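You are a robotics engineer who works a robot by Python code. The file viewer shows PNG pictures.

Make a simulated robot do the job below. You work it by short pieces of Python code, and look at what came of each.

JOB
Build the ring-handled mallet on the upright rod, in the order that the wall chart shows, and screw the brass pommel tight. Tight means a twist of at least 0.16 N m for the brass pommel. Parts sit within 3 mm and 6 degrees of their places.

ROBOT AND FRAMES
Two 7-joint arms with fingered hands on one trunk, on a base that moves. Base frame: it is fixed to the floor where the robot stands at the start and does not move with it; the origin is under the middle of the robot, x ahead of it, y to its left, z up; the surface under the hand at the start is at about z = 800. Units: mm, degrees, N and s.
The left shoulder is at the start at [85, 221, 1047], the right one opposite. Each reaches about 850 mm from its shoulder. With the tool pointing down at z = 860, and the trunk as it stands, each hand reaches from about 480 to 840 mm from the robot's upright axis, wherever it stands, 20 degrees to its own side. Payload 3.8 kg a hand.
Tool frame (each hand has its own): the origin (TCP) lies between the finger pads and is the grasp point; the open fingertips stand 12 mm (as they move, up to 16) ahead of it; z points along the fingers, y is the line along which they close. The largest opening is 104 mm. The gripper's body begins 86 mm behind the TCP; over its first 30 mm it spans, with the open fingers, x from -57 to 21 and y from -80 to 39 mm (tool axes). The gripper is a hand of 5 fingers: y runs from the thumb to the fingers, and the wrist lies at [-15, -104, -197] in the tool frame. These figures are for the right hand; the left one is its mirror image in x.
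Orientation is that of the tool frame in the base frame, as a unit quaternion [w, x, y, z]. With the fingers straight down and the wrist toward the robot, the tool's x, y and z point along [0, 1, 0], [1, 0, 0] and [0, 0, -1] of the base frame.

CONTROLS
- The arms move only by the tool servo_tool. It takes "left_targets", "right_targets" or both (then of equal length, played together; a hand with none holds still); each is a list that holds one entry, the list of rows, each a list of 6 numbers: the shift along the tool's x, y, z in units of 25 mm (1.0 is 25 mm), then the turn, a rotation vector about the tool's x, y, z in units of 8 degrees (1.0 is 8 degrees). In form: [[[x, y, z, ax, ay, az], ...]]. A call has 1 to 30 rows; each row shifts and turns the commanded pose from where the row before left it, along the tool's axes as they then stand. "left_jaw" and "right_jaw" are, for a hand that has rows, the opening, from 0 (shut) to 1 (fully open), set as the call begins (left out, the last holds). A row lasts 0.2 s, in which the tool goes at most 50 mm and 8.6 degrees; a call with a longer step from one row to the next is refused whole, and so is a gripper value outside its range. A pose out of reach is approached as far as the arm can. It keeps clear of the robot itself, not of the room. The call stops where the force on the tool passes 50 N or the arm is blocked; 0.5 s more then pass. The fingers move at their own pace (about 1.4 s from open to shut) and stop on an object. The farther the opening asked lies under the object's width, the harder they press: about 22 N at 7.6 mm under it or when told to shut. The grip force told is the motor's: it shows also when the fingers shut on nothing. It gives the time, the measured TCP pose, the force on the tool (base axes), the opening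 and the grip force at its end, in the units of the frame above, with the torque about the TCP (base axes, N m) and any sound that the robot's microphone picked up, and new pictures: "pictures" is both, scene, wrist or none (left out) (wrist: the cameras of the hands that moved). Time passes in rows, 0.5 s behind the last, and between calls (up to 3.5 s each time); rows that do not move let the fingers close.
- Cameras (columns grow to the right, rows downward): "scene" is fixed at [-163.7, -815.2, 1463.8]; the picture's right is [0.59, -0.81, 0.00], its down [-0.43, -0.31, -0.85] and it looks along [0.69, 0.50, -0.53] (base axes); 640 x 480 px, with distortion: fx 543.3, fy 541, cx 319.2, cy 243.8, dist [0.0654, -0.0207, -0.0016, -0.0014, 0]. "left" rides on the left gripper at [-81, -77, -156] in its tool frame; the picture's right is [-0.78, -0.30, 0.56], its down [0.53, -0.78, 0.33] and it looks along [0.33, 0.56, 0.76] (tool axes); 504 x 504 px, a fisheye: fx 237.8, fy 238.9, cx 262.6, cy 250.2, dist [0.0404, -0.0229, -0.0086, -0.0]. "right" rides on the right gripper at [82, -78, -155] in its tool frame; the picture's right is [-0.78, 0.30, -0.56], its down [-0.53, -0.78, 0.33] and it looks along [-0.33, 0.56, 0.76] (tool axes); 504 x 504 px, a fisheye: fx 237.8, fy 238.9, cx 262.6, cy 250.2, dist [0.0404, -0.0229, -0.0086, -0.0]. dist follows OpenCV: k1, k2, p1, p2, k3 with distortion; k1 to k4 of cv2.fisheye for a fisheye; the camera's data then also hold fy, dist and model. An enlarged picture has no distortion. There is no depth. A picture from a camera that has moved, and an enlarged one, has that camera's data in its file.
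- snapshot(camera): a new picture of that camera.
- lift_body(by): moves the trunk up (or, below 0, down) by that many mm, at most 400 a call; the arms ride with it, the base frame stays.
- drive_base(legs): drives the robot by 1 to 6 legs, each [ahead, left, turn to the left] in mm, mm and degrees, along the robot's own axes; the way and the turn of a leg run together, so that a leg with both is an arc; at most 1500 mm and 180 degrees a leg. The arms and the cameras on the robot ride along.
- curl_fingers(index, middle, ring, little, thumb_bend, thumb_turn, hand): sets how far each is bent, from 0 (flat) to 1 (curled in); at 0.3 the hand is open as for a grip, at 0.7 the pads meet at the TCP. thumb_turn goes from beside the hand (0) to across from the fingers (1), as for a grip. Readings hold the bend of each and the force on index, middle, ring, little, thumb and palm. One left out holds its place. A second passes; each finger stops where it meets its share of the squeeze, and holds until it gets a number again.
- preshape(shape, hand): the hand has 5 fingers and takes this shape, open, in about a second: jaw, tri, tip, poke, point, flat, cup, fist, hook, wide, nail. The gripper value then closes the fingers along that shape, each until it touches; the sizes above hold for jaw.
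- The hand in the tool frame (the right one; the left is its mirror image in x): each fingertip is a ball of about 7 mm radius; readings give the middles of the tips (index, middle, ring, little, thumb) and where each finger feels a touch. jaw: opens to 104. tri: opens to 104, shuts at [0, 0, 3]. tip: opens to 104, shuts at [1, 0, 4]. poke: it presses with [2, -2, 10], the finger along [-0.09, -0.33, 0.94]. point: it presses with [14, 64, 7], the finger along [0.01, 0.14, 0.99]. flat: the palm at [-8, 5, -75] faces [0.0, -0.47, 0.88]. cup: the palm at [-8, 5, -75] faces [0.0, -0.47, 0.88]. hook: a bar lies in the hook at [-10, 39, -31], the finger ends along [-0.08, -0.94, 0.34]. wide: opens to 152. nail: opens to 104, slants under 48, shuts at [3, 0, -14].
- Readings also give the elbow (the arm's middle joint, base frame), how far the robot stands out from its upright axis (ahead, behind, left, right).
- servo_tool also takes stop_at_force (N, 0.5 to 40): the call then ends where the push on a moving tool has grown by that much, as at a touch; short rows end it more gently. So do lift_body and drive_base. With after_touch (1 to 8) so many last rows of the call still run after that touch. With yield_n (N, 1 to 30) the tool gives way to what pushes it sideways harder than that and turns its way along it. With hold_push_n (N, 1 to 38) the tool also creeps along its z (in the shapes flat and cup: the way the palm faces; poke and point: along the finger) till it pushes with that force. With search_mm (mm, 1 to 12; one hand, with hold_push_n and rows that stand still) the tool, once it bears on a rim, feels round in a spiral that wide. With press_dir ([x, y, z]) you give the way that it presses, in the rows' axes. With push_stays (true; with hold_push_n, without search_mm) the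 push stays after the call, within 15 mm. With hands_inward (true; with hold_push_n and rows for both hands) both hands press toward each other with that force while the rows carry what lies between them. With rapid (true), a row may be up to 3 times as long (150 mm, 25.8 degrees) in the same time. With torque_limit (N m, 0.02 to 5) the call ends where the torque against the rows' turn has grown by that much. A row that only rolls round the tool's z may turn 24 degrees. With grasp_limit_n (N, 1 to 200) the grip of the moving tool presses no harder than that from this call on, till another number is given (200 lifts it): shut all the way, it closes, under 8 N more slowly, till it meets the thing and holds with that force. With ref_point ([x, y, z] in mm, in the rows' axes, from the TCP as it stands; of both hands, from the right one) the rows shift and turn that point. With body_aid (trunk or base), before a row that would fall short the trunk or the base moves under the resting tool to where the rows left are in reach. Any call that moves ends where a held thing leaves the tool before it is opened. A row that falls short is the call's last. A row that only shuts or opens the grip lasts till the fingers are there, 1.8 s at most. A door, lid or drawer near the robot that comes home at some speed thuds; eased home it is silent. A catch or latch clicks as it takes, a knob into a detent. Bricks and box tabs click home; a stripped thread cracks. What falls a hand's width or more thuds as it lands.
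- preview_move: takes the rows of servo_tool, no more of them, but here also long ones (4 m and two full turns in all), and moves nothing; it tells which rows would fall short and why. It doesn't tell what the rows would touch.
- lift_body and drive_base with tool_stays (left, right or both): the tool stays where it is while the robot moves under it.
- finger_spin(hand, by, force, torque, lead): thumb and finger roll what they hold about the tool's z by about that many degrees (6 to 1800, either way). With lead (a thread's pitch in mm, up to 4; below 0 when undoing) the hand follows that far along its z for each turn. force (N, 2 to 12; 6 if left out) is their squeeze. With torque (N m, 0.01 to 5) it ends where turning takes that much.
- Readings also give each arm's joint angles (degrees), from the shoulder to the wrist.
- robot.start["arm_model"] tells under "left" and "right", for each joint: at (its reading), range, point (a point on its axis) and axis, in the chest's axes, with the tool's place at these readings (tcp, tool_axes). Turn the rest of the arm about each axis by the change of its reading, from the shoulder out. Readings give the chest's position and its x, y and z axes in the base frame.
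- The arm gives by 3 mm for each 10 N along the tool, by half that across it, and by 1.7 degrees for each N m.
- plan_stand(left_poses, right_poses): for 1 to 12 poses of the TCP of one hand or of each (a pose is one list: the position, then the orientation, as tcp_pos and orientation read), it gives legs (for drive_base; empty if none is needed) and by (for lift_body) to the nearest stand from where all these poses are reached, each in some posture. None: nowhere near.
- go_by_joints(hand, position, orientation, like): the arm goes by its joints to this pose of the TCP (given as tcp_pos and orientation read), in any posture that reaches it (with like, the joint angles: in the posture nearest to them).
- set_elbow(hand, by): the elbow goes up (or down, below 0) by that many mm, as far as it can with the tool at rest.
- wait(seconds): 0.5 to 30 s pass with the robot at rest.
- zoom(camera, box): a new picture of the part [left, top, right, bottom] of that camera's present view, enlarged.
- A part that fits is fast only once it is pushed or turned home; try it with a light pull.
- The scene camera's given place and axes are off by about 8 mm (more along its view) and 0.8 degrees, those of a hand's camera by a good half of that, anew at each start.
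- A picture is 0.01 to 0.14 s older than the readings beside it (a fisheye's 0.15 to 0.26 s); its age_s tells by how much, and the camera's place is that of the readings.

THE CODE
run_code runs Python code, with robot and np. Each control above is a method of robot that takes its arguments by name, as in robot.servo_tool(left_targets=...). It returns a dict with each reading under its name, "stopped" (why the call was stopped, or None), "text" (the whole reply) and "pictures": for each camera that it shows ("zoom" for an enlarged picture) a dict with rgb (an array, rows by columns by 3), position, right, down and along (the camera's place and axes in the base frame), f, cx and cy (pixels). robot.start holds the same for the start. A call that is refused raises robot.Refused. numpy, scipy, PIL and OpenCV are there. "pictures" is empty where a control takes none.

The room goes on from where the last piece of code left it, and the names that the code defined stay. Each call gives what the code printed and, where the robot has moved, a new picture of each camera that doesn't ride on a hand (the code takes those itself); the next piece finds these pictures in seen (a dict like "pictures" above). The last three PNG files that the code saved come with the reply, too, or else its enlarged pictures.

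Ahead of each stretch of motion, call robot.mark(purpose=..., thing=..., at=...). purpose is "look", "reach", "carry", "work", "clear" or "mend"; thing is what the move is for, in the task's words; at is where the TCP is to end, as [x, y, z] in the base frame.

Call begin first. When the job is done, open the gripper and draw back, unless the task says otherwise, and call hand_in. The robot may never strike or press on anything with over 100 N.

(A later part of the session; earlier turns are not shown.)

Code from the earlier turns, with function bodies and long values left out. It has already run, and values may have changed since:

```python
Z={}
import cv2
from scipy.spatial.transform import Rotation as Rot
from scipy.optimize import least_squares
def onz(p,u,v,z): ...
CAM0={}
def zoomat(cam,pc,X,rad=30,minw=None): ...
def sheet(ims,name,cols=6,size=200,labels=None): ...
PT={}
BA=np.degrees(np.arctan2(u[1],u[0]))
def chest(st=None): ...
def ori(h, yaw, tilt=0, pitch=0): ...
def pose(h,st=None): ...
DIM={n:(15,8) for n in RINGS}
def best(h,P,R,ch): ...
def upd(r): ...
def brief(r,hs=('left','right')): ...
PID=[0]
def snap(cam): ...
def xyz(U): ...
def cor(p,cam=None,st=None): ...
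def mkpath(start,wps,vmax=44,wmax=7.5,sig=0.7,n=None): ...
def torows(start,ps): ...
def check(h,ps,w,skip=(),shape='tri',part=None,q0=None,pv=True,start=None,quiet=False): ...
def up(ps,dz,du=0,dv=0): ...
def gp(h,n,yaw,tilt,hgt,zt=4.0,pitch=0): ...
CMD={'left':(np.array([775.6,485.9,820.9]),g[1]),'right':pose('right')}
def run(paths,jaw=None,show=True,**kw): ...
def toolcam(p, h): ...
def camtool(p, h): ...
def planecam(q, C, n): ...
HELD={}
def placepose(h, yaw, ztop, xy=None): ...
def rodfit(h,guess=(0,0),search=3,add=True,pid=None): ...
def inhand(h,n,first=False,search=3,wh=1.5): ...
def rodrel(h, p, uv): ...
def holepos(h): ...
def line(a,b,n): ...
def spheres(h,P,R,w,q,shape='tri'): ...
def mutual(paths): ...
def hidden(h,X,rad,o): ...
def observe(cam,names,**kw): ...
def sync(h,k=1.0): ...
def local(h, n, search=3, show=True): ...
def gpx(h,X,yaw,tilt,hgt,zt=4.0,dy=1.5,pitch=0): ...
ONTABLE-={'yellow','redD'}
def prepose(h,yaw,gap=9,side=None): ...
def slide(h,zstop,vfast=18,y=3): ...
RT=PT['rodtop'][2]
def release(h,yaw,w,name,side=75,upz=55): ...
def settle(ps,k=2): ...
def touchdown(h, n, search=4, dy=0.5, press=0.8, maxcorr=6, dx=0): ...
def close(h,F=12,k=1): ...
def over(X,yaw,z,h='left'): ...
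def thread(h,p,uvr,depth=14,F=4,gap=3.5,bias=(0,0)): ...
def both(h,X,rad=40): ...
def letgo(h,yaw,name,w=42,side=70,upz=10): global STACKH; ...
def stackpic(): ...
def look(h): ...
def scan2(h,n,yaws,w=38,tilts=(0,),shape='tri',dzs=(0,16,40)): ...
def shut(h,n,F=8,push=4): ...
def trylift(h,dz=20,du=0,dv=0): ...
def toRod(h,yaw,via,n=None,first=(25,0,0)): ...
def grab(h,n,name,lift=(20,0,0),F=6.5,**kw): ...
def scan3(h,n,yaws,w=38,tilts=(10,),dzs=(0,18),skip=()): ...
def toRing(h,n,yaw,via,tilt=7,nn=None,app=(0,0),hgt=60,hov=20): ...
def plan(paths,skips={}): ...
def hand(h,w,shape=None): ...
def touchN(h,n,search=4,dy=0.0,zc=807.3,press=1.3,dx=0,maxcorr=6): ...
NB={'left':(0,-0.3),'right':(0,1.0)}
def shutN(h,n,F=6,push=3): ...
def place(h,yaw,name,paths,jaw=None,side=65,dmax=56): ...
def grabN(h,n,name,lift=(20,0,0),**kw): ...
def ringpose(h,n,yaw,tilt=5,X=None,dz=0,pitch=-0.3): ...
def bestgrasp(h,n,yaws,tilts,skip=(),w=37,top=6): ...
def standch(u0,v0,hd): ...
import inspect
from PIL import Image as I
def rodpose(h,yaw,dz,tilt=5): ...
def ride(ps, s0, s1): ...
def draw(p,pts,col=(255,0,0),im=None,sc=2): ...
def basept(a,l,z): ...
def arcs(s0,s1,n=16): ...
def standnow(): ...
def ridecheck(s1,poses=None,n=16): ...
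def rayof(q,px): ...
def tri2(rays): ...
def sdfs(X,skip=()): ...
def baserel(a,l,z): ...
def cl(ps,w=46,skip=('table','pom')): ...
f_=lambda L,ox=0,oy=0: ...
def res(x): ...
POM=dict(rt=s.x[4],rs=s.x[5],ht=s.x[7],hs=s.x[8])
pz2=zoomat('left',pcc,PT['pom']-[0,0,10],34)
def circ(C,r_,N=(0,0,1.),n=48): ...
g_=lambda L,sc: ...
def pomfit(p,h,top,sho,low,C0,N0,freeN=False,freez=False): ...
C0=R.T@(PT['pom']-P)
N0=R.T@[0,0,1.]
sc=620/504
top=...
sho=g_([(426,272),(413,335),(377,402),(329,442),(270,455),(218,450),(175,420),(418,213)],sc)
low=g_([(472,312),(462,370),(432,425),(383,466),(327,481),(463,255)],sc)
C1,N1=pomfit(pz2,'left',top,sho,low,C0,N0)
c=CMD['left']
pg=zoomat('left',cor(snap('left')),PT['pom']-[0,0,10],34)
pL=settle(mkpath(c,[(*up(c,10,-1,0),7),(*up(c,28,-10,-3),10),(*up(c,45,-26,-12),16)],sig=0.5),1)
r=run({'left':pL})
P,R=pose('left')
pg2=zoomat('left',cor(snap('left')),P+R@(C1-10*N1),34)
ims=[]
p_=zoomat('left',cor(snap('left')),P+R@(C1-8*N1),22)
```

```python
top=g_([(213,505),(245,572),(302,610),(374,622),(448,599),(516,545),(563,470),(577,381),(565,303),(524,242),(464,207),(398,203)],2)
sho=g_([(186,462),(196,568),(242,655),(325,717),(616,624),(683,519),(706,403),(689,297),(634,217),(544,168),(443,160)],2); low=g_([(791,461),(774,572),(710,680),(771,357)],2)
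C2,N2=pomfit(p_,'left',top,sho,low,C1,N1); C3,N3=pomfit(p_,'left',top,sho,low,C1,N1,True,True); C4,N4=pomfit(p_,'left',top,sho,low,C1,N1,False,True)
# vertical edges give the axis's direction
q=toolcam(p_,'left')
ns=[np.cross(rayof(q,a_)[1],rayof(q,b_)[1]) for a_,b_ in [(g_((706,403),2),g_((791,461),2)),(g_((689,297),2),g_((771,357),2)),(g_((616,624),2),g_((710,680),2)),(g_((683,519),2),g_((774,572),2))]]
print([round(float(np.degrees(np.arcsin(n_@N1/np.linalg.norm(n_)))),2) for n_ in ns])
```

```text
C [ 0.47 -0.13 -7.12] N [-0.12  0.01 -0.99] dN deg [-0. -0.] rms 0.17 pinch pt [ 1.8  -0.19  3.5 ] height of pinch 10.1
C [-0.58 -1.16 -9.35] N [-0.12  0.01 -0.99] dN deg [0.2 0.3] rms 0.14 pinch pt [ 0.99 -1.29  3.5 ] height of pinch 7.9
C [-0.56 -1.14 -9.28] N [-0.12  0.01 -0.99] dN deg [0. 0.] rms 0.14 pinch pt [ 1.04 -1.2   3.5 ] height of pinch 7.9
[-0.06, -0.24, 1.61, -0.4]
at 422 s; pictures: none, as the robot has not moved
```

```python
HELD['left']=dict(n='pom',C=(C2+C4)/2,N=N1,z0=0); DIM['pom']=(17,20.8)
sync('left',0.8); c=CMD['left']; YL=10
PT['rodtop'][:2]=[359.7,-321.8]
m1=(xyz([560,400,925]),ori('left',48+BA,7,0)); m2=(xyz([490,120,1010]),ori('left',28+BA,7,0))
pL=toRod('left',YL,[m1,m2],first=(15,-22,-14))
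ok=plan({'left':pL},{'left':('rod',)}); print([cl(ps,32).split()[0] for ps in pL]); m=mutual({'left':pL}); assert ok and m>40
r=run({'left':pL})
PID[0]+=1; p,uvr,vis=rodfit('left',search=4,add=False)
P,R=pose('left'); ph=zoomat('left',cor(snap('left')),P+R@(HELD['left']['C']-8*N1),30); q=toolcam(ph,'left')
im=draw(q,circ(HELD['left']['C'],12,N1),(0,255,255)); im=draw(q,circ(HELD['left']['C']-5.66*N1,17,N1),(0,255,255),im)
psc=zoomat('scene',cor(CAM0['scene'],'scene'),PT['rodtop']+[0,5,10],25,minw=60)
S=np.zeros((1008,1650,3),np.uint8); S[:,:1008]=im; S[:480,1010:]=psc['rgb']; S[500:500+vis.shape[0],1010:1010+vis.shape[1]]=vis; I.fromarray(S).save('s.png')
```

```text
left 23 rows; clear [(24, 'lattice', 0), (24, 'stack', 20), (24, 'stack', 21)] ik err 0.0 q [124.0, 5.0, -70.0, 100.0, 74.0, -111.0, 101.0] elbow [ 374.18   31.69 1150.97]
['latti:24', 'latti:38', 'strip:60', 'blue:76', 'blue:97', 'strip:115', 'strip:127', 'strip:142', 'easel:137', 'easel:124', 'easel:125', 'easel:138', 'easel:152', 'easel:165', 'stack:155', 'stack:117', 'stack:82', 'stack:55', 'stack:37', 'rod:25', 'rod:22', 'rod:22', 'rod:22']
mutual 223 at 20
t 426.6 stopped: None
  left tcp [360.2, -304.3, 1068.3] F [-0.1, -0.3, -1.9] T [0.0, -0.02, -0.02] w 28.3 grip 11.7 ff [10.6, 0.0, 0.1, 0.0, 10.6, 0.0] 
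    q [138.6, 8.8, -81.3, 99.8, 86.9, -99.3, 103.0] elbow [349.9, 54.1, 1208.0] tips [[0.5, 20.0, 3.1], [8.3, -1.4, -59.4], [-0.2, -20.9, 3.1]]
   ["left joints allow a turn about the tool's z of: [190.0, -70.0]"]
   err left [-1.46  0.57  2.79] [0.2, 0.18, 0.19]
rod seen [-0.64 -1.56  0.  ]
at 427 s; pictures: scene, s.png
```

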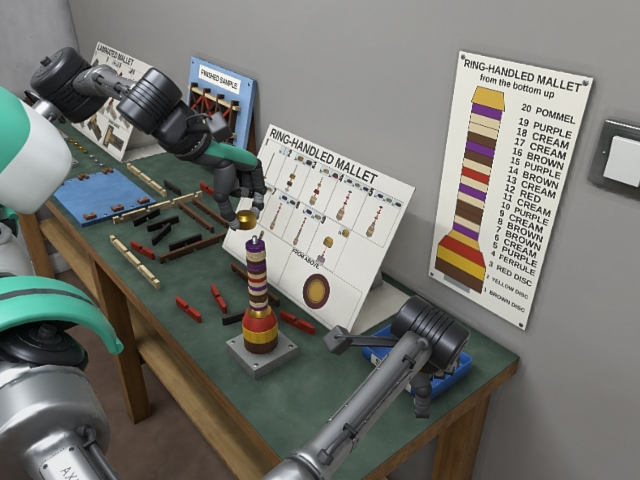

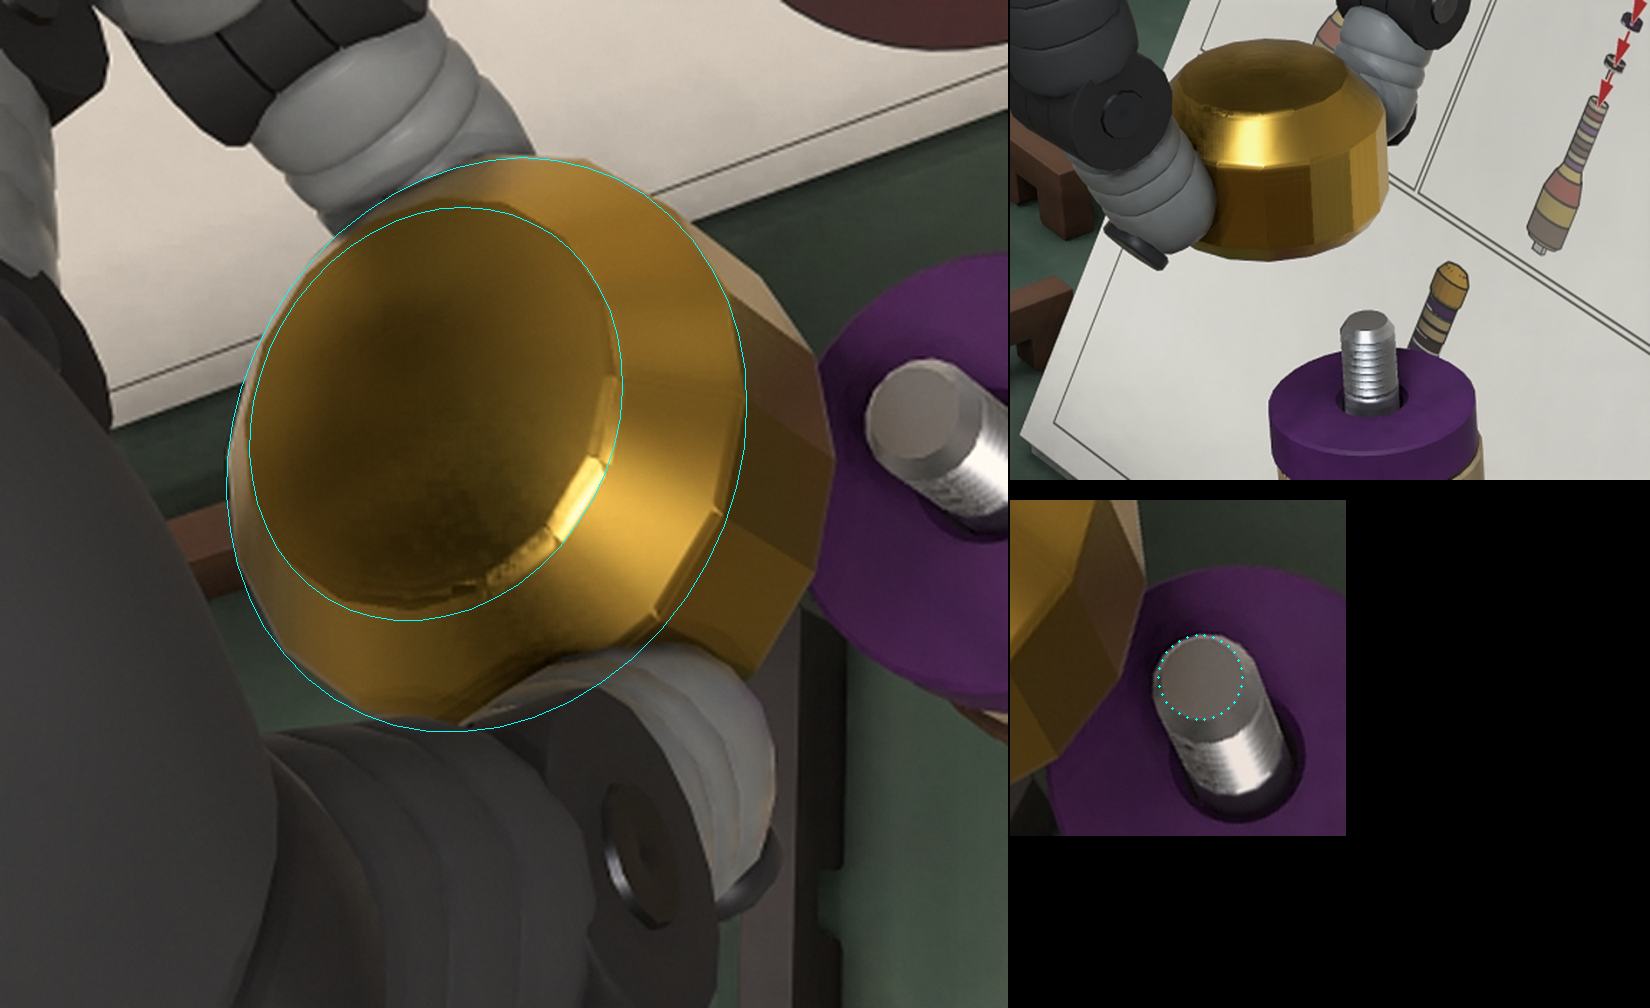

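```python
def circres(q,sets,C,N):
    out=[]
    for pts,r_,h_ in sets:
        cc=C+N*(h_-POM['ht'])
        for p_ in pts:
            o,d=rayof(q,p_); X=o+d*((cc-o)@N)/(d@N); e=X-cc; n_=e/np.linalg.norm(e); k=np.linalg.norm(np.cross(np.cross(N,n_),d)); k=abs(d@N)/max(k,1e-3)
            out.append((np.linalg.norm(e)-r_)*k)
    return out
def mk(top,sho,low): return [(top,12.0,POM['ht']),(sho,17.0,POM['hs']),(low,17.0,2.0)]
Lset=mk(g_([(614,377),(600,459),(556,534),(490,590),(415,607),(345,596),(287,560),(255,495),(603,297),(562,236),(503,203),(436,199)],2),
 g_([(233,455),(243,560),(288,650),(368,712),(657,616),(718,511),(743,395),(726,292),(672,210),(584,160),(483,154)],2),g_([(834,462),(815,570),(752,675),(815,355),(757,271)],2))
o_=np.array([1010,0]); Sset=mk(np.array([(1183,80),(1348,72),(1265,40),(1262,113)])-o_,np.array([(1262,168),(1310,166),(1352,155),(1378,138),(1386,115),(1218,163)])-o_,np.array([(1265,252),(1312,248),(1353,236),(1380,217),(1389,192),(1222,246)])-o_)
qL=cor(ph); qS=cor(psc); qp=cor(p); P,R=camtool(ph,'left')
# shift the scene camera so that both rays meet at the rod's tip
Xr=onz(qp,*uvr,RT); o,d=rayof(qS,(1367-1010,321)); qS['position']=qS['position']+((Xr-o)-d*((Xr-o)@d)); print('scene shift',qS['position']-cor(psc)['position'])
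def res(x,free=True):
    N=np.r_[x[3:5],1.]; N/=np.linalg.norm(N); return np.r_[circres(qL,Lset,x[:3],N),circres(qS,Sset,x[:3],N)]
s=least_squares(res,np.r_[P+R@HELD['left']['C'],0,0]); N=np.r_[s.x[3:5],1.]; N/=np.linalg.norm(N); Bc=s.x[:3]-POM['ht']*N
print('rod',Xr,'top',s.x[:3],'tilt deg',np.degrees(s.x[3:5]),'rms',s.fun.std(),'bottom - tip',Bc-Xr,'C in tool',R.T@(s.x[:3]-P),'model N',np.degrees((R@N1)[:2]))
print('model bottom - tip',P+R@(HELD['left']['C']-20.8*N1)-Xr, P,pose('left')[0],CMD['left'][0])
im=draw(qS,circ(s.x[:3],12,N),(0,255,255)); im=draw(qS,circ(s.x[:3]-5.66*N,17,N),(0,255,255),im); im=draw(qS,circ(s.x[:3]-18.8*N,17,N),(0,255,255),im); im=draw(qS,circ(Xr,3),(255,0,0),im); I.fromarray(im).save('s.png')
```

```text
scene shift [ 0.51 -0.76 -0.25]
rod [ 359.06 -323.36 1044.85] top [ 360.76 -305.6  1077.83] tilt deg [3.23 0.31] rms 0.23708309505692507 bottom - tip [ 0.53 17.65 12.19] C in tool [ -1.22  -1.08 -10.56] model N [ 0.21 -0.05]
model bottom - tip [ 2.13 18.61  9.69] [ 361.84 -305.79 1067.2 ] [ 360.2 -304.3 1068.3] [ 361.66 -304.87 1065.51]
at 427 s; pictures: s.png
```

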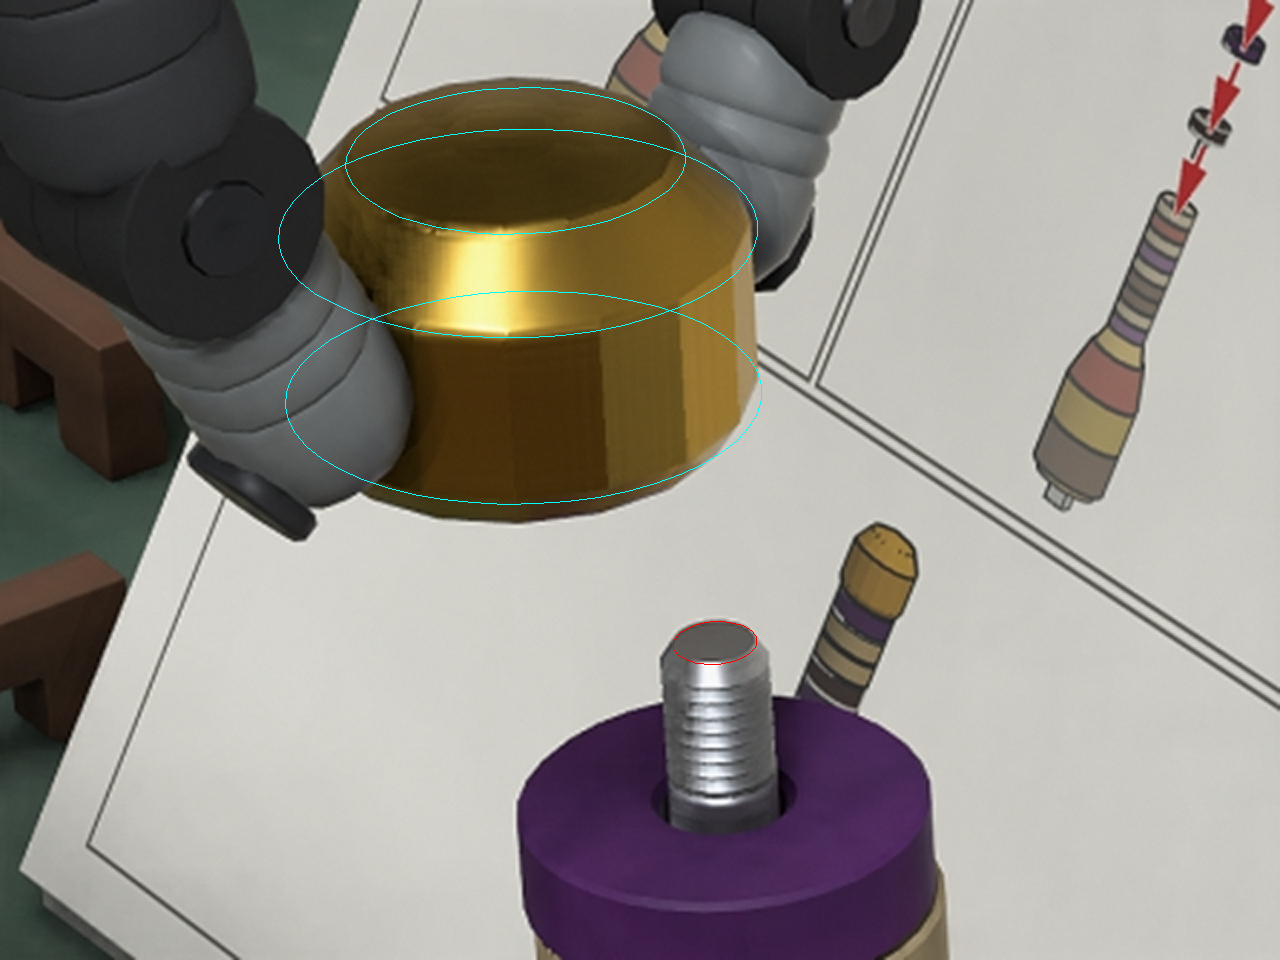

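```python
def res2(x):
    N=np.r_[x[3:5],1.]; N/=np.linalg.norm(N); POM['ht']=x[5]; out=[]
    for q,st in ((qL,Lset),(qS,Sset)):
        out+=circres(q,[(st[0][0],x[7],x[5]),(st[1][0],x[8],x[6]),(st[2][0],x[8],1.8)],x[:3],N)
    return np.r_[out,np.degrees(x[3:5])*0.3]
s=least_squares(res2,np.r_[P+R@HELD['left']['C'],0,0,21.5,15.3,12,17]); N=np.r_[s.x[3:5],1.]; Bc=s.x[:3]-s.x[5]*N
print(s.x[5:],'tilt',np.degrees(s.x[3:5]),'rms',s.fun.std(),'bottom - tip',Bc-Xr,'bottom in tool',R.T@(Bc-P),'pinch pt',R.T@(Bc+N*8.5-P))
sd=np.sqrt(np.diag(np.linalg.inv(s.jac.T@s.jac)))*s.fun.std(); print(sd)
```

```text
[20.98 14.9  11.79 16.69] tilt [1.57 0.15] rms 0.20873221516548593 bottom - tip [ 0.79 17.46 12.57] bottom in tool [ 0.94 -1.98  9.73] pinch pt [-0.07 -1.74  1.29]
[0.11 0.1  0.19 0.01 0.01 0.18 0.15 0.07 0.06]
at 427 s; pictures: none, as the robot has not moved
```

```python
c=CMD['left']; z0=(P[2]+pose('left')[0][2])/2; P0=(P+pose('left')[0])/2
d=np.array([-0.9,-17.6,-12.2]); tipz=z0-12.2   # TCP height at which the pommel's underside is level with the tip
a=(c[0]+d+[0,0,4],c[1])
pp=mkpath(c,[(*a,4.9),(*up(a,-2),1.8),(*up(a,-15),1.5)],sig=0.3)
r=run({'left':pp},stop_at_force=3)
print('under the tip by',tipz-pose('left')[0][2],pose('left')[0]-P0,r['text'].split('\n')[-3:])
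def pomview():
    P,R=pose('left'); ph=zoomat('left',cor(snap('left')),P+R@np.array([0,0,8.]),30)
    ps=zoomat('scene',cor(CAM0['scene'],'scene'),PT['rodtop']+[0,0,2],25,minw=60); return ph,ps
ph2,ps2=pomview(); q=cor(ps2); q['position']=q['position']+[0.51,-0.76,-0.25]
im=draw(q,[Xr+[0,0,30],Xr-[0,0,30]],(255,0,0))
S=np.zeros((960,1790,3),np.uint8); S[:,:1280]=im; S[:504,1285:1789]=ph2['rgb']; I.fromarray(S).save('s.png')
```

```text
t 430.0 stopped: stopped in row 14 (left hand): the force on the tool changed by as much as was asked; the commanded pose now lies on the row's line, as far along as the tool got
  left tcp [360.0, -323.8, 1050.0] F [-0.1, 0.6, -0.4] T [0.03, -0.05, 0.0] w 27.9 grip 11.9 ff [11.1, 0.2, 0.1, 0.0, 11.3, 0.1] 
    q [137.0, 5.7, -82.8, 98.1, 84.8, -98.0, 104.3] elbow [349.8, 35.9, 1201.5] tips [[0.5, 20.0, 3.1], [8.3, -1.4, -59.4], [1.5, -20.8, 3.0]]
   ["left joints allow a turn about the tool's z of: [190.0, -60.0]", "stopped in row 14 (left hand): the force on the tool changed by as much as was asked; the commanded pose now lies on the row's line, as far along as the tool got"]
   err left [-0.76 -1.33  7.69] [0.04, 0.19, 0.19]
under the tip by 5.548493014035785 [ -1.02 -18.76 -17.75] ['chest position: [16.7, -103.6, 1054.3]', 'chest axes: [[0.9321, -0.245, -0.2667], [0.2543, 0.9671, 0.0001], [0.2579, -0.0679, 0.9638]]', "stopped in row 14 (left hand): the force on the tool changed by as much as was asked; the commanded pose now lies on the row's line, as far along as the tool got"]
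at 430 s; pictures: scene, s.png
```

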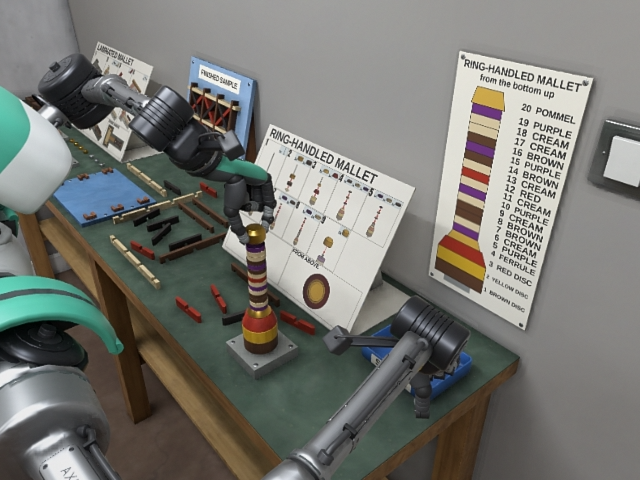

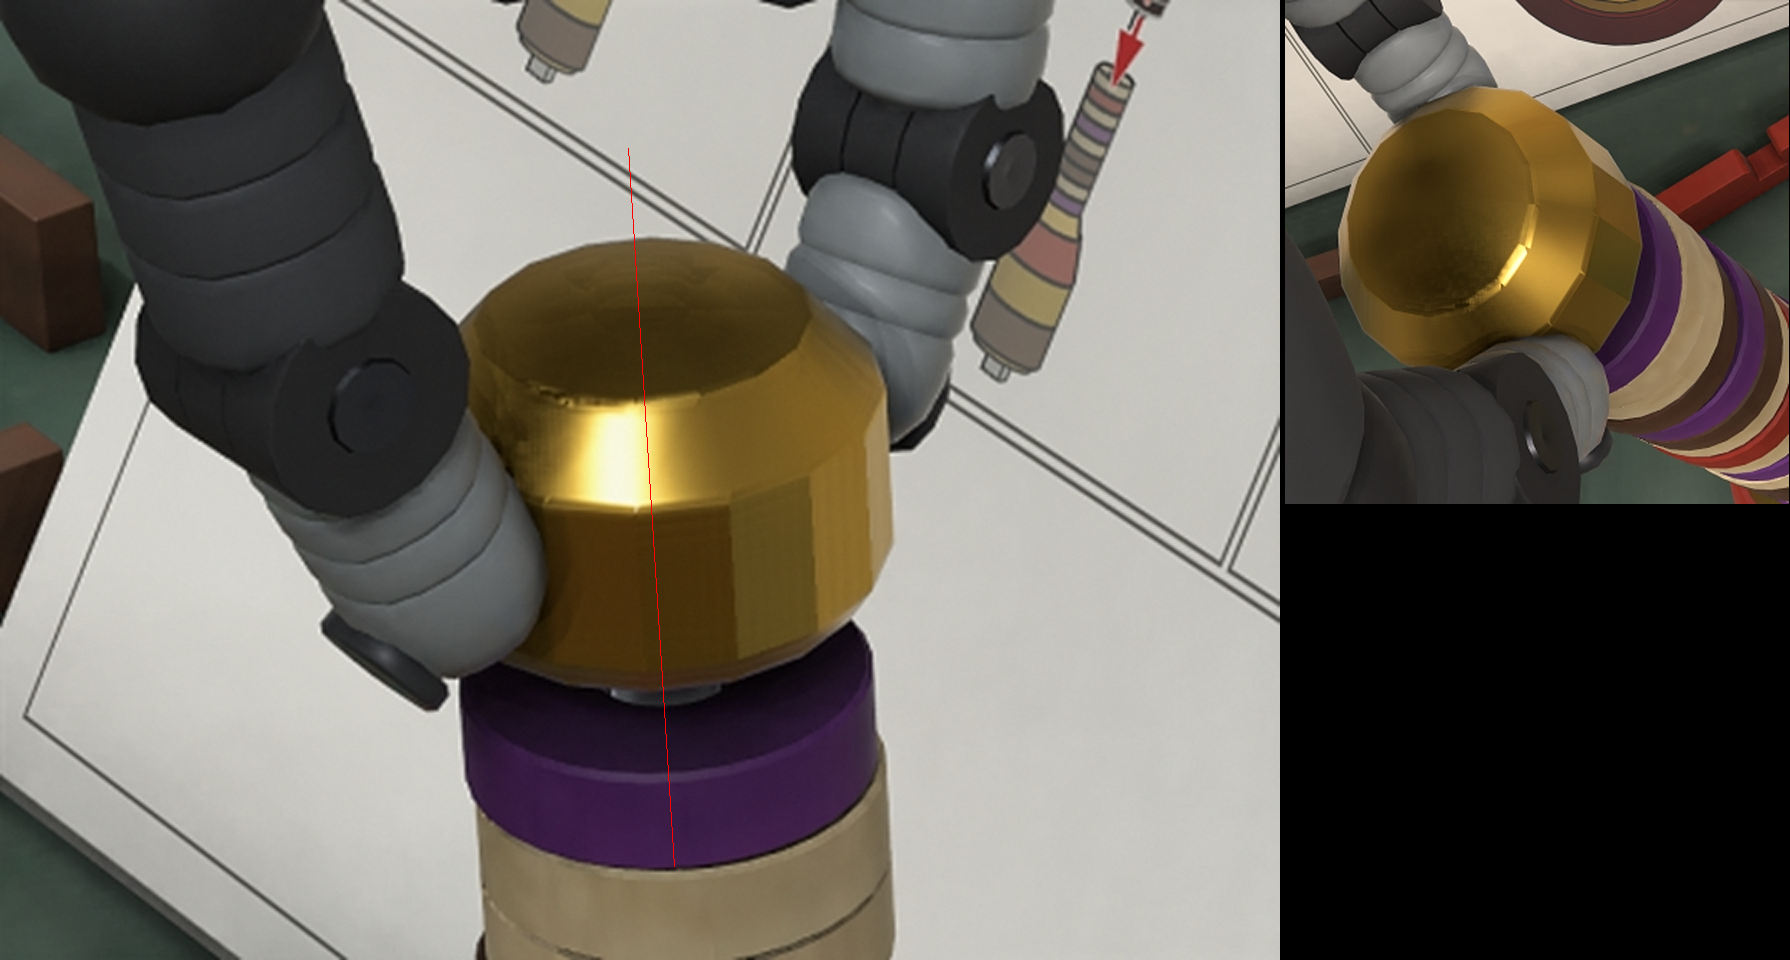

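```python
sync('left',1.0); c=CMD['left']
pin=c[0]+c[1]@np.array([0.7,-0.8,3.1]); Rv=ori('left',YL+BA,0,0); e=(pin-Rv@np.array([0,0,3.1]),Rv); print(c[0],e[0])
robot.mark(purpose='work',thing='brass pommel',at=(e[0]-[0,0,7.5]).tolist())
pp=[c]+mkpath(c,[e],wmax=4,sig=0.4)
r=run({'left':pp},jaw={'left':39})
ph3,ps3=pomview()
r=upd(robot.finger_spin(hand='left',by=720,force=6,torque=0.1,lead=1.25)); brief(r,('left',)); print(r['text'].split('\n')[-3:]); print({k:v_ for k,v_ in r.items() if not k.startswith(('left','right')) and k not in ('text','pictures')})
CMD['left']=pose('left')
ph4,ps4=pomview()
S=np.zeros((984,1280,3),np.uint8); S[:480,:640]=ps3['rgb']; S[:480,640:]=ps4['rgb']; S[480:,:504]=ph3['rgb']; S[480:,640:1144]=ph4['rgb']; I.fromarray(S).save('s.png')
```

```text
[ 360.58 -323.46 1049.92] [ 359.81 -323.09 1049.85]
t 432.2 stopped: None
  left tcp [359.5, -324.8, 1048.2] F [0.6, 0.6, 0.8] T [-0.01, 0.0, -0.01] w 39.9 grip 0.0 ff [0.1, 0.0, 0.0, 0.0, 0.1, 0.0] 
    q [141.1, 1.5, -86.5, 92.4, 89.6, -99.6, 99.4] elbow [333.9, 20.3, 1215.8] tips [[0.2, 26.2, 3.0], [7.5, -3.6, -47.0], [-0.8, -26.6, 2.8]]
   ["left joints allow a turn about the tool's z of: [170.0, -40.0]"]
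   err left [-0.31 -1.71 -1.65] [-0.23, 0.25, 0.04]
t 474.3 stopped: None
  left tcp [360.6, -324.0, 1046.9] F [-0.1, -0.6, -0.3] T [0.0, 0.0, 0.02] w 37.6 grip 0.1 ff [0.1, 0.0, 0.0, 0.0, 0.1, 0.0] 
    q [140.9, 1.6, -86.6, 92.7, 89.4, -99.4, 99.6] elbow [333.2, 19.5, 1216.1] tips [[-0.2, 25.7, 4.1], [8.4, -4.0, -50.8], [0.1, -26.2, 3.8]]
   ['fingers rolled: 719.0', 'strokes: 20']
['chest axes: [[0.9323, -0.2451, -0.2659], [0.2543, 0.9671, 0.0002], [0.2571, -0.0678, 0.964]]', 'fingers rolled: 719.0', 'strokes: 20']
{'stopped': None, 'time': 474.3, 'trunk travel left (down, up)': [-135.0, 322.0], 'robot x, y, heading': [-28.4, -91.5, -14.7], 'stands out': [551.0, 354.0, 346.0, 573.0], 'chest position': [15.4, -103.7, 1054.7], 'chest axes': [[0.9323, -0.2451, -0.2659], [0.2543, 0.9671, 0.0002], [0.2571, -0.0678, 0.964]], 'fingers rolled': 719.0, 'strokes': 20}
at 474 s; pictures: scene, s.png
```

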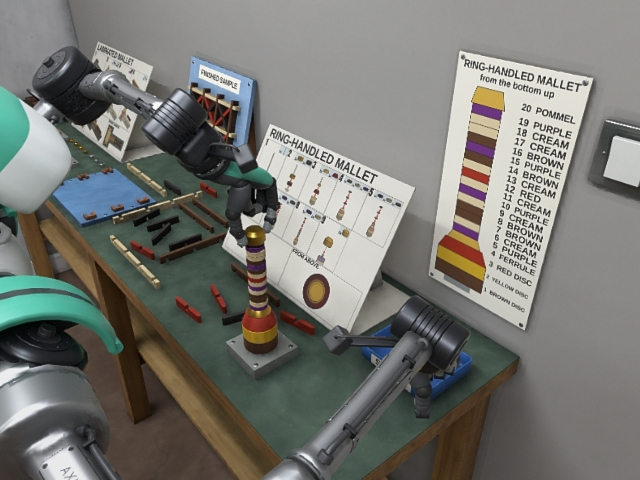

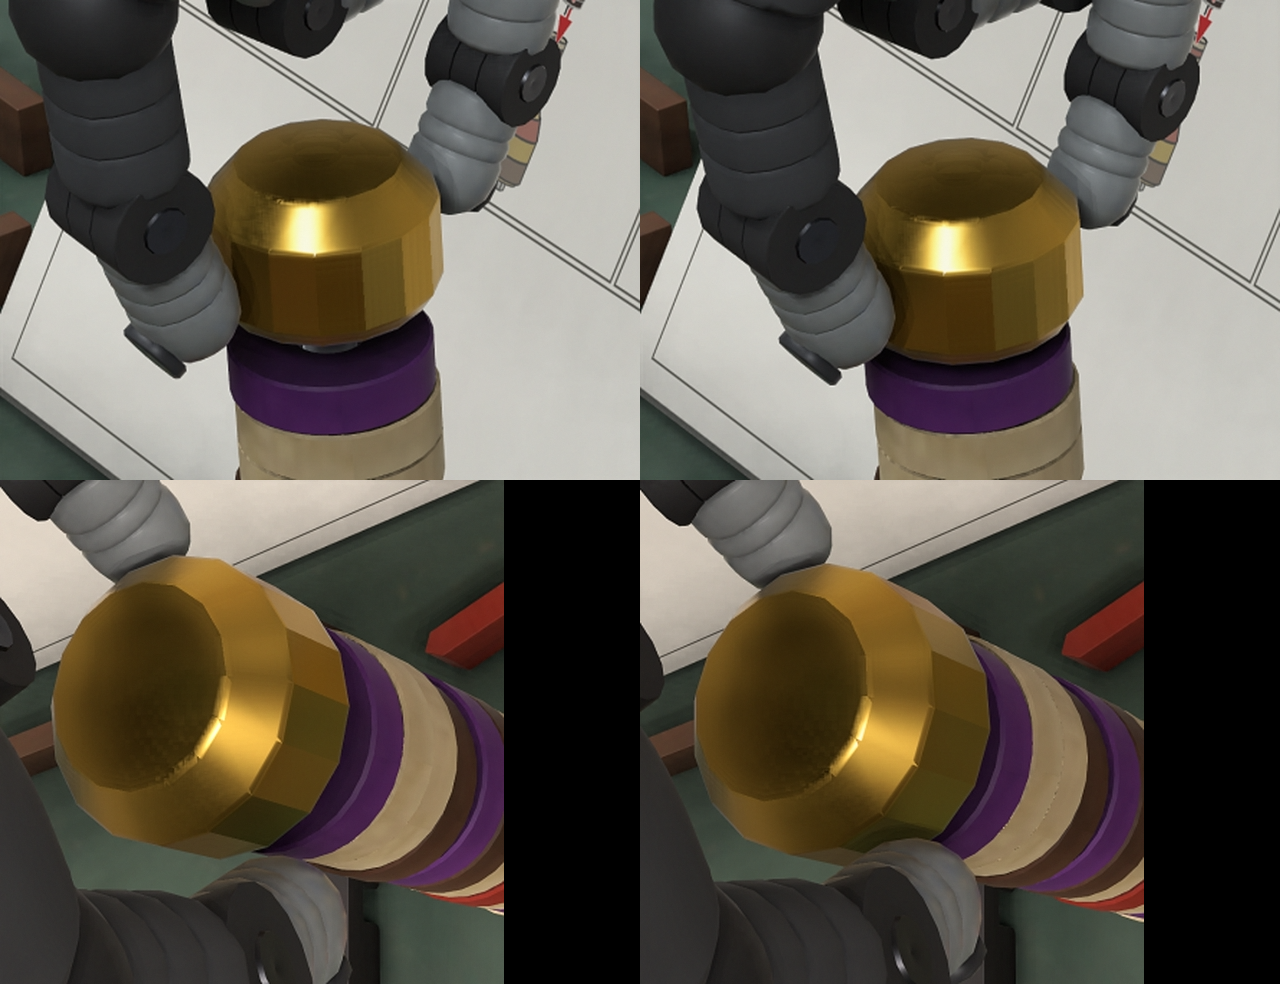

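```python
r=upd(robot.finger_spin(hand='left',by=1080,force=6,torque=0.1,lead=1.5)); brief(r,('left',)); print(r['text'].split('\n')[-4:]); print({k:v_ for k,v_ in r.items() if not k.startswith(('left','right','chest')) and k not in ('text','pictures')})
CMD['left']=pose('left')
ph5,ps5=pomview()
S=np.zeros((504,1800,3),np.uint8); S[:480,:640]=ps4['rgb']; S[:480,640:1280]=ps5['rgb']; S[:,1290:1794]=ph5['rgb']; I.fromarray(S).save('s.png')
```

```text
t 533.9 stopped: the twist at the wrist rose to the torque asked for
  left tcp [359.7, -324.5, 1042.9] F [0.4, -0.7, 1.0] T [-0.01, 0.02, 0.05] w 38.1 grip 0.1 ff [0.0, 0.1, 0.1, 0.1, 0.0, 0.1] 
    q [140.5, 1.6, -86.9, 93.2, 89.1, -99.2, 100.1] elbow [335.5, 20.4, 1213.4] tips [[-1.3, 25.8, 4.4], [8.5, -3.5, -51.5], [1.0, -27.8, 2.8]]
   ['fingers rolled: 1074.0', 'strokes: 29', 'stopped: the twist at the wrist rose to the torque asked for']
['chest axes: [[0.9323, -0.2451, -0.2659], [0.2543, 0.9671, 0.0002], [0.2571, -0.0678, 0.964]]', 'fingers rolled: 1074.0', 'strokes: 29', 'stopped: the twist at the wrist rose to the torque asked for']
{'stopped': 'the twist at the wrist rose to the torque asked for', 'time': 533.9, 'trunk travel left (down, up)': [-135.0, 322.0], 'robot x, y, heading': [-28.4, -91.5, -14.7], 'stands out': [551.0, 354.0, 346.0, 573.0], 'fingers rolled': 1074.0, 'strokes': 29}
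at 534 s; pictures: scene, s.png
```

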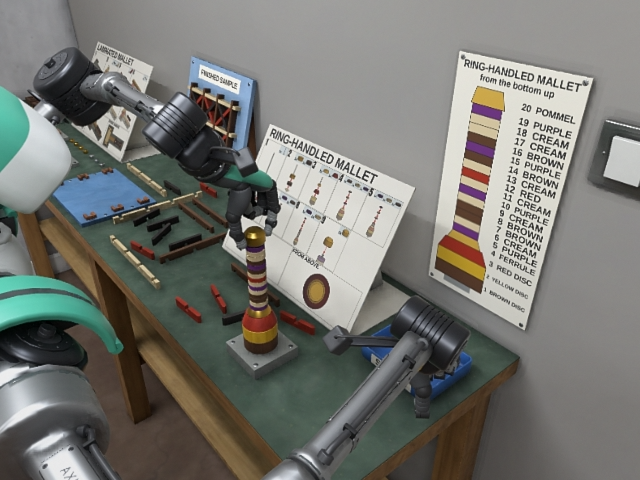

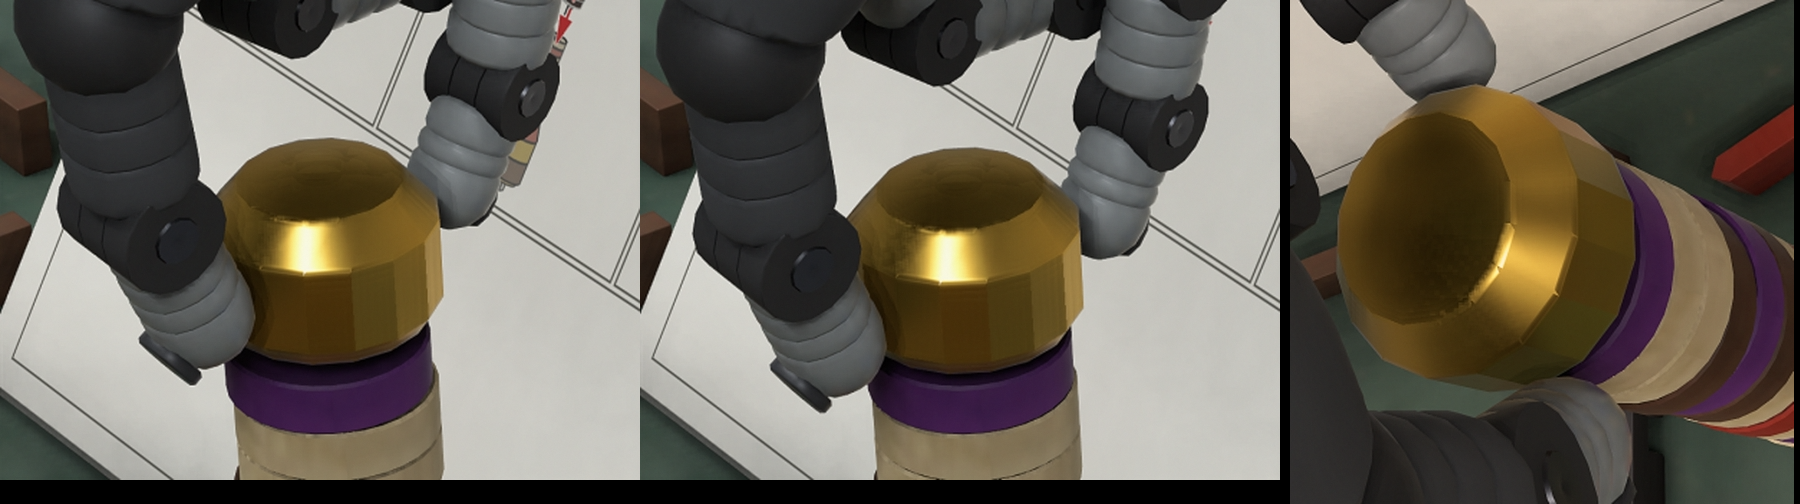

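```python
pq=zoomat('scene',cor(CAM0['scene'],'scene'),PT['rodtop']+[0,0,-6],16,minw=40); q=cor(pq); q['position']=q['position']+[0.51,-0.76,-0.25]
g=lambda im:np.clip(255*(im/255.)**0.55,0,255).astype(np.uint8)
pq2=dict(q); pq2['rgb']=g(pq['rgb']); im=cv2.resize(pq2['rgb'],None,fx=2,fy=2,interpolation=cv2.INTER_CUBIC)
I.fromarray(im).save('s.png')
pl_=zoomat('left',cor(snap('left')),PT['rodtop']+[0,0,-12],20); I.fromarray(g(pl_['rgb'])).resize((900,900),I.BICUBIC).save('s2.png')
print(r['text'])
```

```text
time: 533.9
left_tcp_pos: [359.7, -324.5, 1042.9]
left_orientation: [0.0, 0.733, 0.68, -0.003]
left_contact_force: [0.4, -0.7, 1.0]
left_mean force: [0.1, -0.14, 0.26]
left_wrist_torque: [-0.01, 0.02, 0.05]
left_gripper_width: 38.1
left_gripper_force: 0.1
left_shape: tip
left_bend: [0.55, 0.95, 0.98, 0.98, 0.56, 1.0]
left_finger forces: [0.0, 0.1, 0.1, 0.1, 0.0, 0.1]
left_fingertips: [[-1.3, 25.8, 4.4], [8.5, -3.5, -51.5], [25.2, -5.8, -58.9], [36.6, -7.0, -65.4], [1.0, -27.8, 2.8]]
left_joint angles: [140.5, 1.6, -86.9, 93.2, 89.1, -99.2, 100.1]
left_elbow: [335.5, 20.4, 1213.4]
right_tcp_pos: [347.2, -625.4, 900.5]
right_orientation: [0.061, 0.518, 0.852, -0.037]
right_contact_force: [-0.4, 0.2, -0.4]
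right_mean force: [0.02, 0.02, 0.16]
right_wrist_torque: [-0.01, 0.01, 0.05]
right_gripper_width: 40.2
right_gripper_force: 0.1
right_shape: nail
right_bend: [0.64, 0.93, 0.95, 0.96, 0.42, 1.0]
right_finger forces: [0.0, 0.1, 0.0, 0.1, 0.1, 0.0]
right_fingertips: [[1.3, 26.5, -12.8], [-7.8, -4.0, -47.1], [-24.9, -7.0, -55.8], [-36.2, -8.3, -61.5], [0.9, -28.7, -16.0]]
right_joint angles: [70.8, 96.4, -49.1, 106.0, 109.4, -59.9, -36.9]
right_elbow: [-73.6, -610.0, 1065.8]
trunk travel left (down, up): [-135.0, 322.0]
robot x, y, heading: [-28.4, -91.5, -14.7]
stands out: [551.0, 354.0, 346.0, 573.0]
chest position: [15.4, -103.7, 1054.7]
chest axes: [[0.9323, -0.2451, -0.2659], [0.2543, 0.9671, 0.0002], [0.2571, -0.0678, 0.964]]
fingers rolled: 1074.0
strokes: 29
stopped: the twist at the wrist rose to the torque asked for
at 534 s; pictures: s.png, s2.png
```

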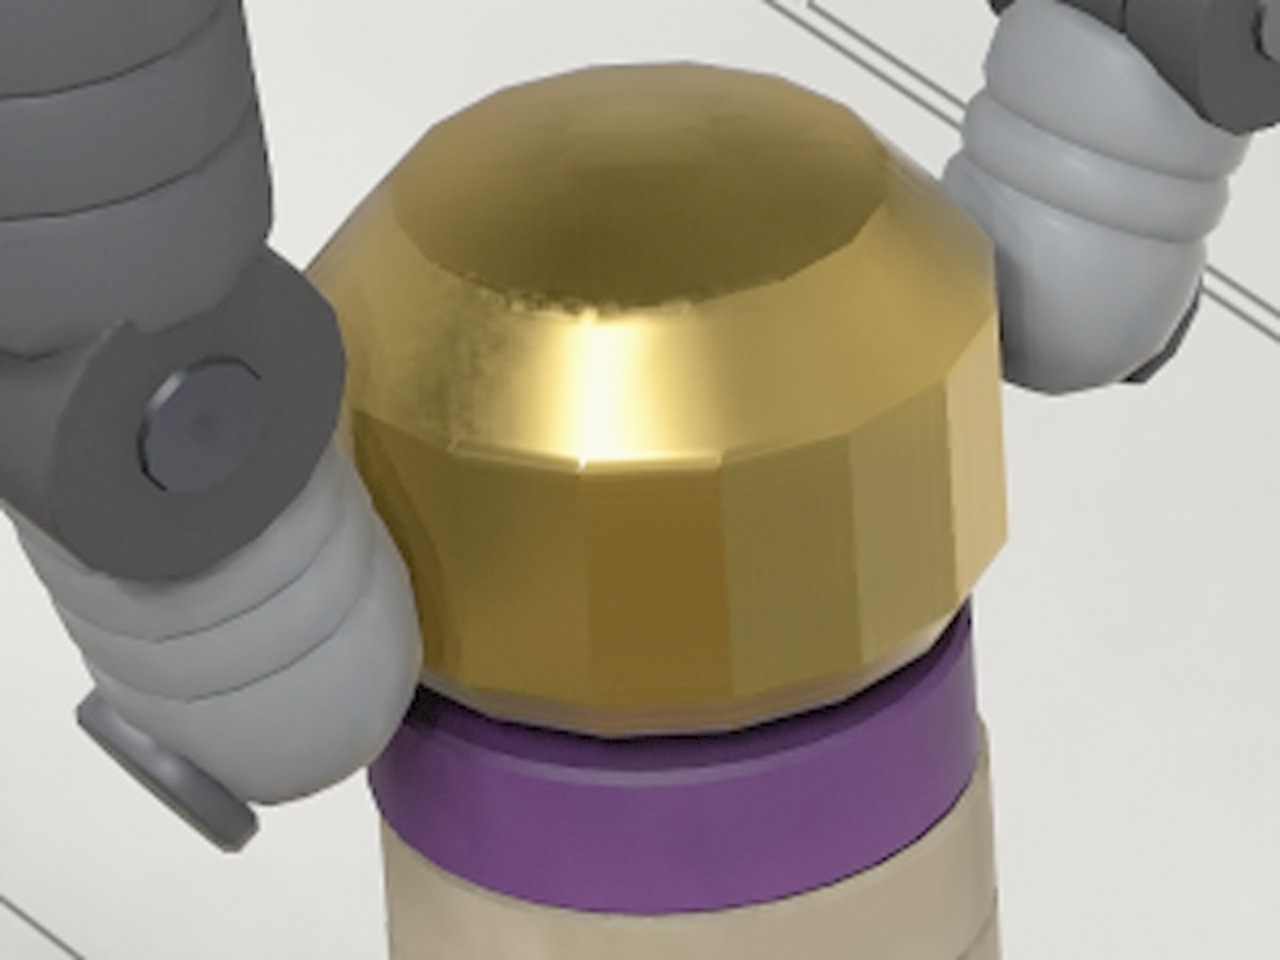

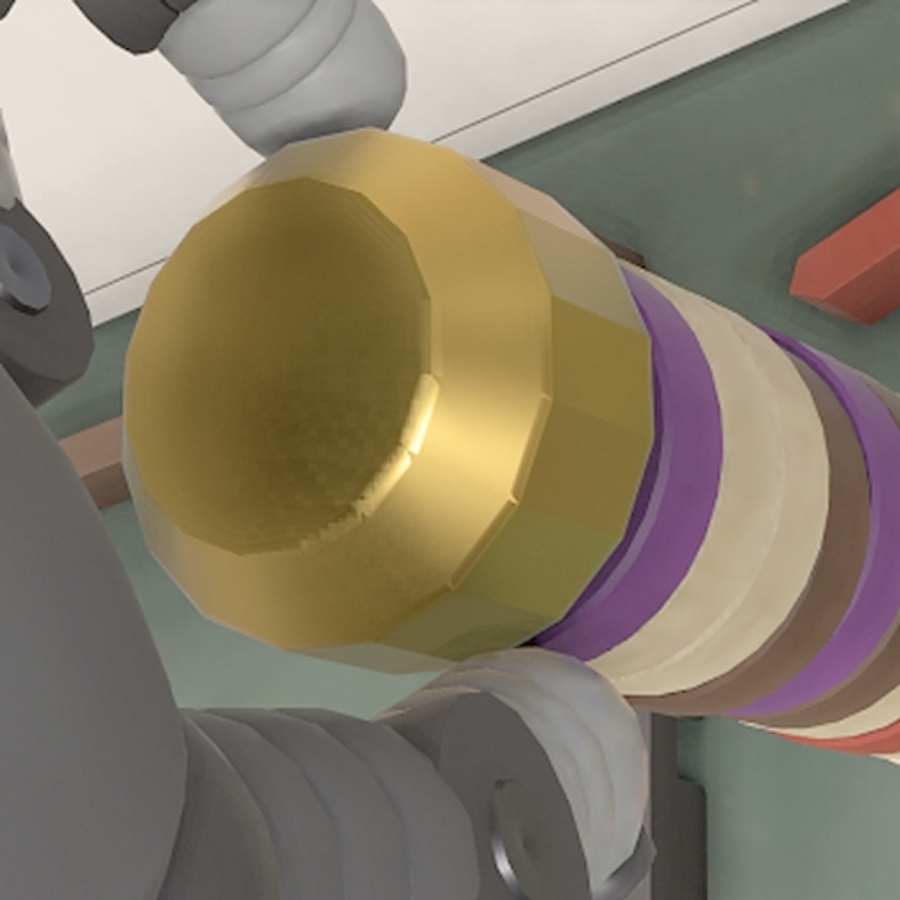

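```python
sync('left',1.0); c=CMD['left']; e=up(c,3.8)
robot.mark(purpose='work',thing='brass pommel',at=e[0].tolist())
r=run({'left':[up(c,2),e]},show=False)
r=run({'left':[e]*3},jaw={'left':0},grasp_limit_n=18); print(r['left_touch'])
A0=pomview(); R0=pose('left')[1]
print(robot.preview_move(left_targets=[[[0,0,0,0,0,5/8]]*24])['text'].split('\n')[0])
def roll(deg,step,lim):
    n=int(round(abs(deg)/step)); R0=pose('left')[1]
    r=upd(robot.servo_tool(left_targets=[[[0,0,0,0,0,np.sign(deg)*step/8]]*n],torque_limit=lim)); brief(r,('left',)); CMD['left']=pose('left')
    print('turned',np.degrees(Rot.from_matrix(R0.T@pose('left')[1]).as_rotvec()),r['left_touch'],[l for l in r['text'].split('\n') if 'sound' in l or 'crack' in l or 'click' in l]); return r
r=roll(100,4,0.2)
A1=pomview()
S=np.zeros((984,1280,3),np.uint8); S[:480,:640]=g(A0[1]['rgb']); S[:480,640:]=g(A1[1]['rgb']); S[480:,:504]=g(A0[0]['rgb']); S[480:,640:1144]=g(A1[0]['rgb']); I.fromarray(S).save('s.png')
```

```text
t 537.8 stopped: None
  left tcp [360.1, -322.3, 1044.0] F [0.5, -0.5, -0.1] T [-0.03, -0.04, 0.04] w 26.5 grip 17.7 ff [16.7, 0.0, 0.1, 0.0, 16.7, 0.1] 
    q [140.6, 1.7, -86.7, 93.1, 89.2, -99.4, 99.9] elbow [333.1, 22.6, 1215.0] tips [[0.1, 19.9, 4.4], [8.9, -3.3, -58.2], [0.6, -21.1, 3.5]]
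   ["left joints allow a turn about the tool's z of: [170.0, -40.0]"]
   err left [ 0.1   1.9  -2.27] [0.03, -0.01, 0.06]
[[0.4, 16.8, 3.8], None, None, None, [0.4, -16.1, 1.8]]
every row is in reach
t 539.4 stopped: stopped in row 4 (left hand): the torque grew by the amount asked; the commanded pose is now the measured one
  left tcp [360.5, -322.1, 1044.0] F [0.1, 0.5, 0.3] T [-0.01, -0.02, 0.2] w 26.0 grip 18.1 ff [17.8, 0.0, 0.0, 0.1, 18.4, 0.0] 
    q [138.0, 6.0, -84.7, 97.4, 86.4, -93.9, 88.8] elbow [345.6, 38.7, 1200.7] tips [[0.1, 19.9, 4.4], [8.9, -3.3, -58.2], [-2.9, -21.5, 2.9]]
   ["left joints allow a turn about the tool's z of: [160.0, -60.0]", 'stopped in row 4 (left hand): the torque grew by the amount asked; the commanded pose is now the measured one']
turned [-0.04  0.43 13.2 ] [[-1.4, 16.9, 3.7], None, None, None, [-1.3, -16.3, 1.7]] []
at 539 s; pictures: scene, s.png
```

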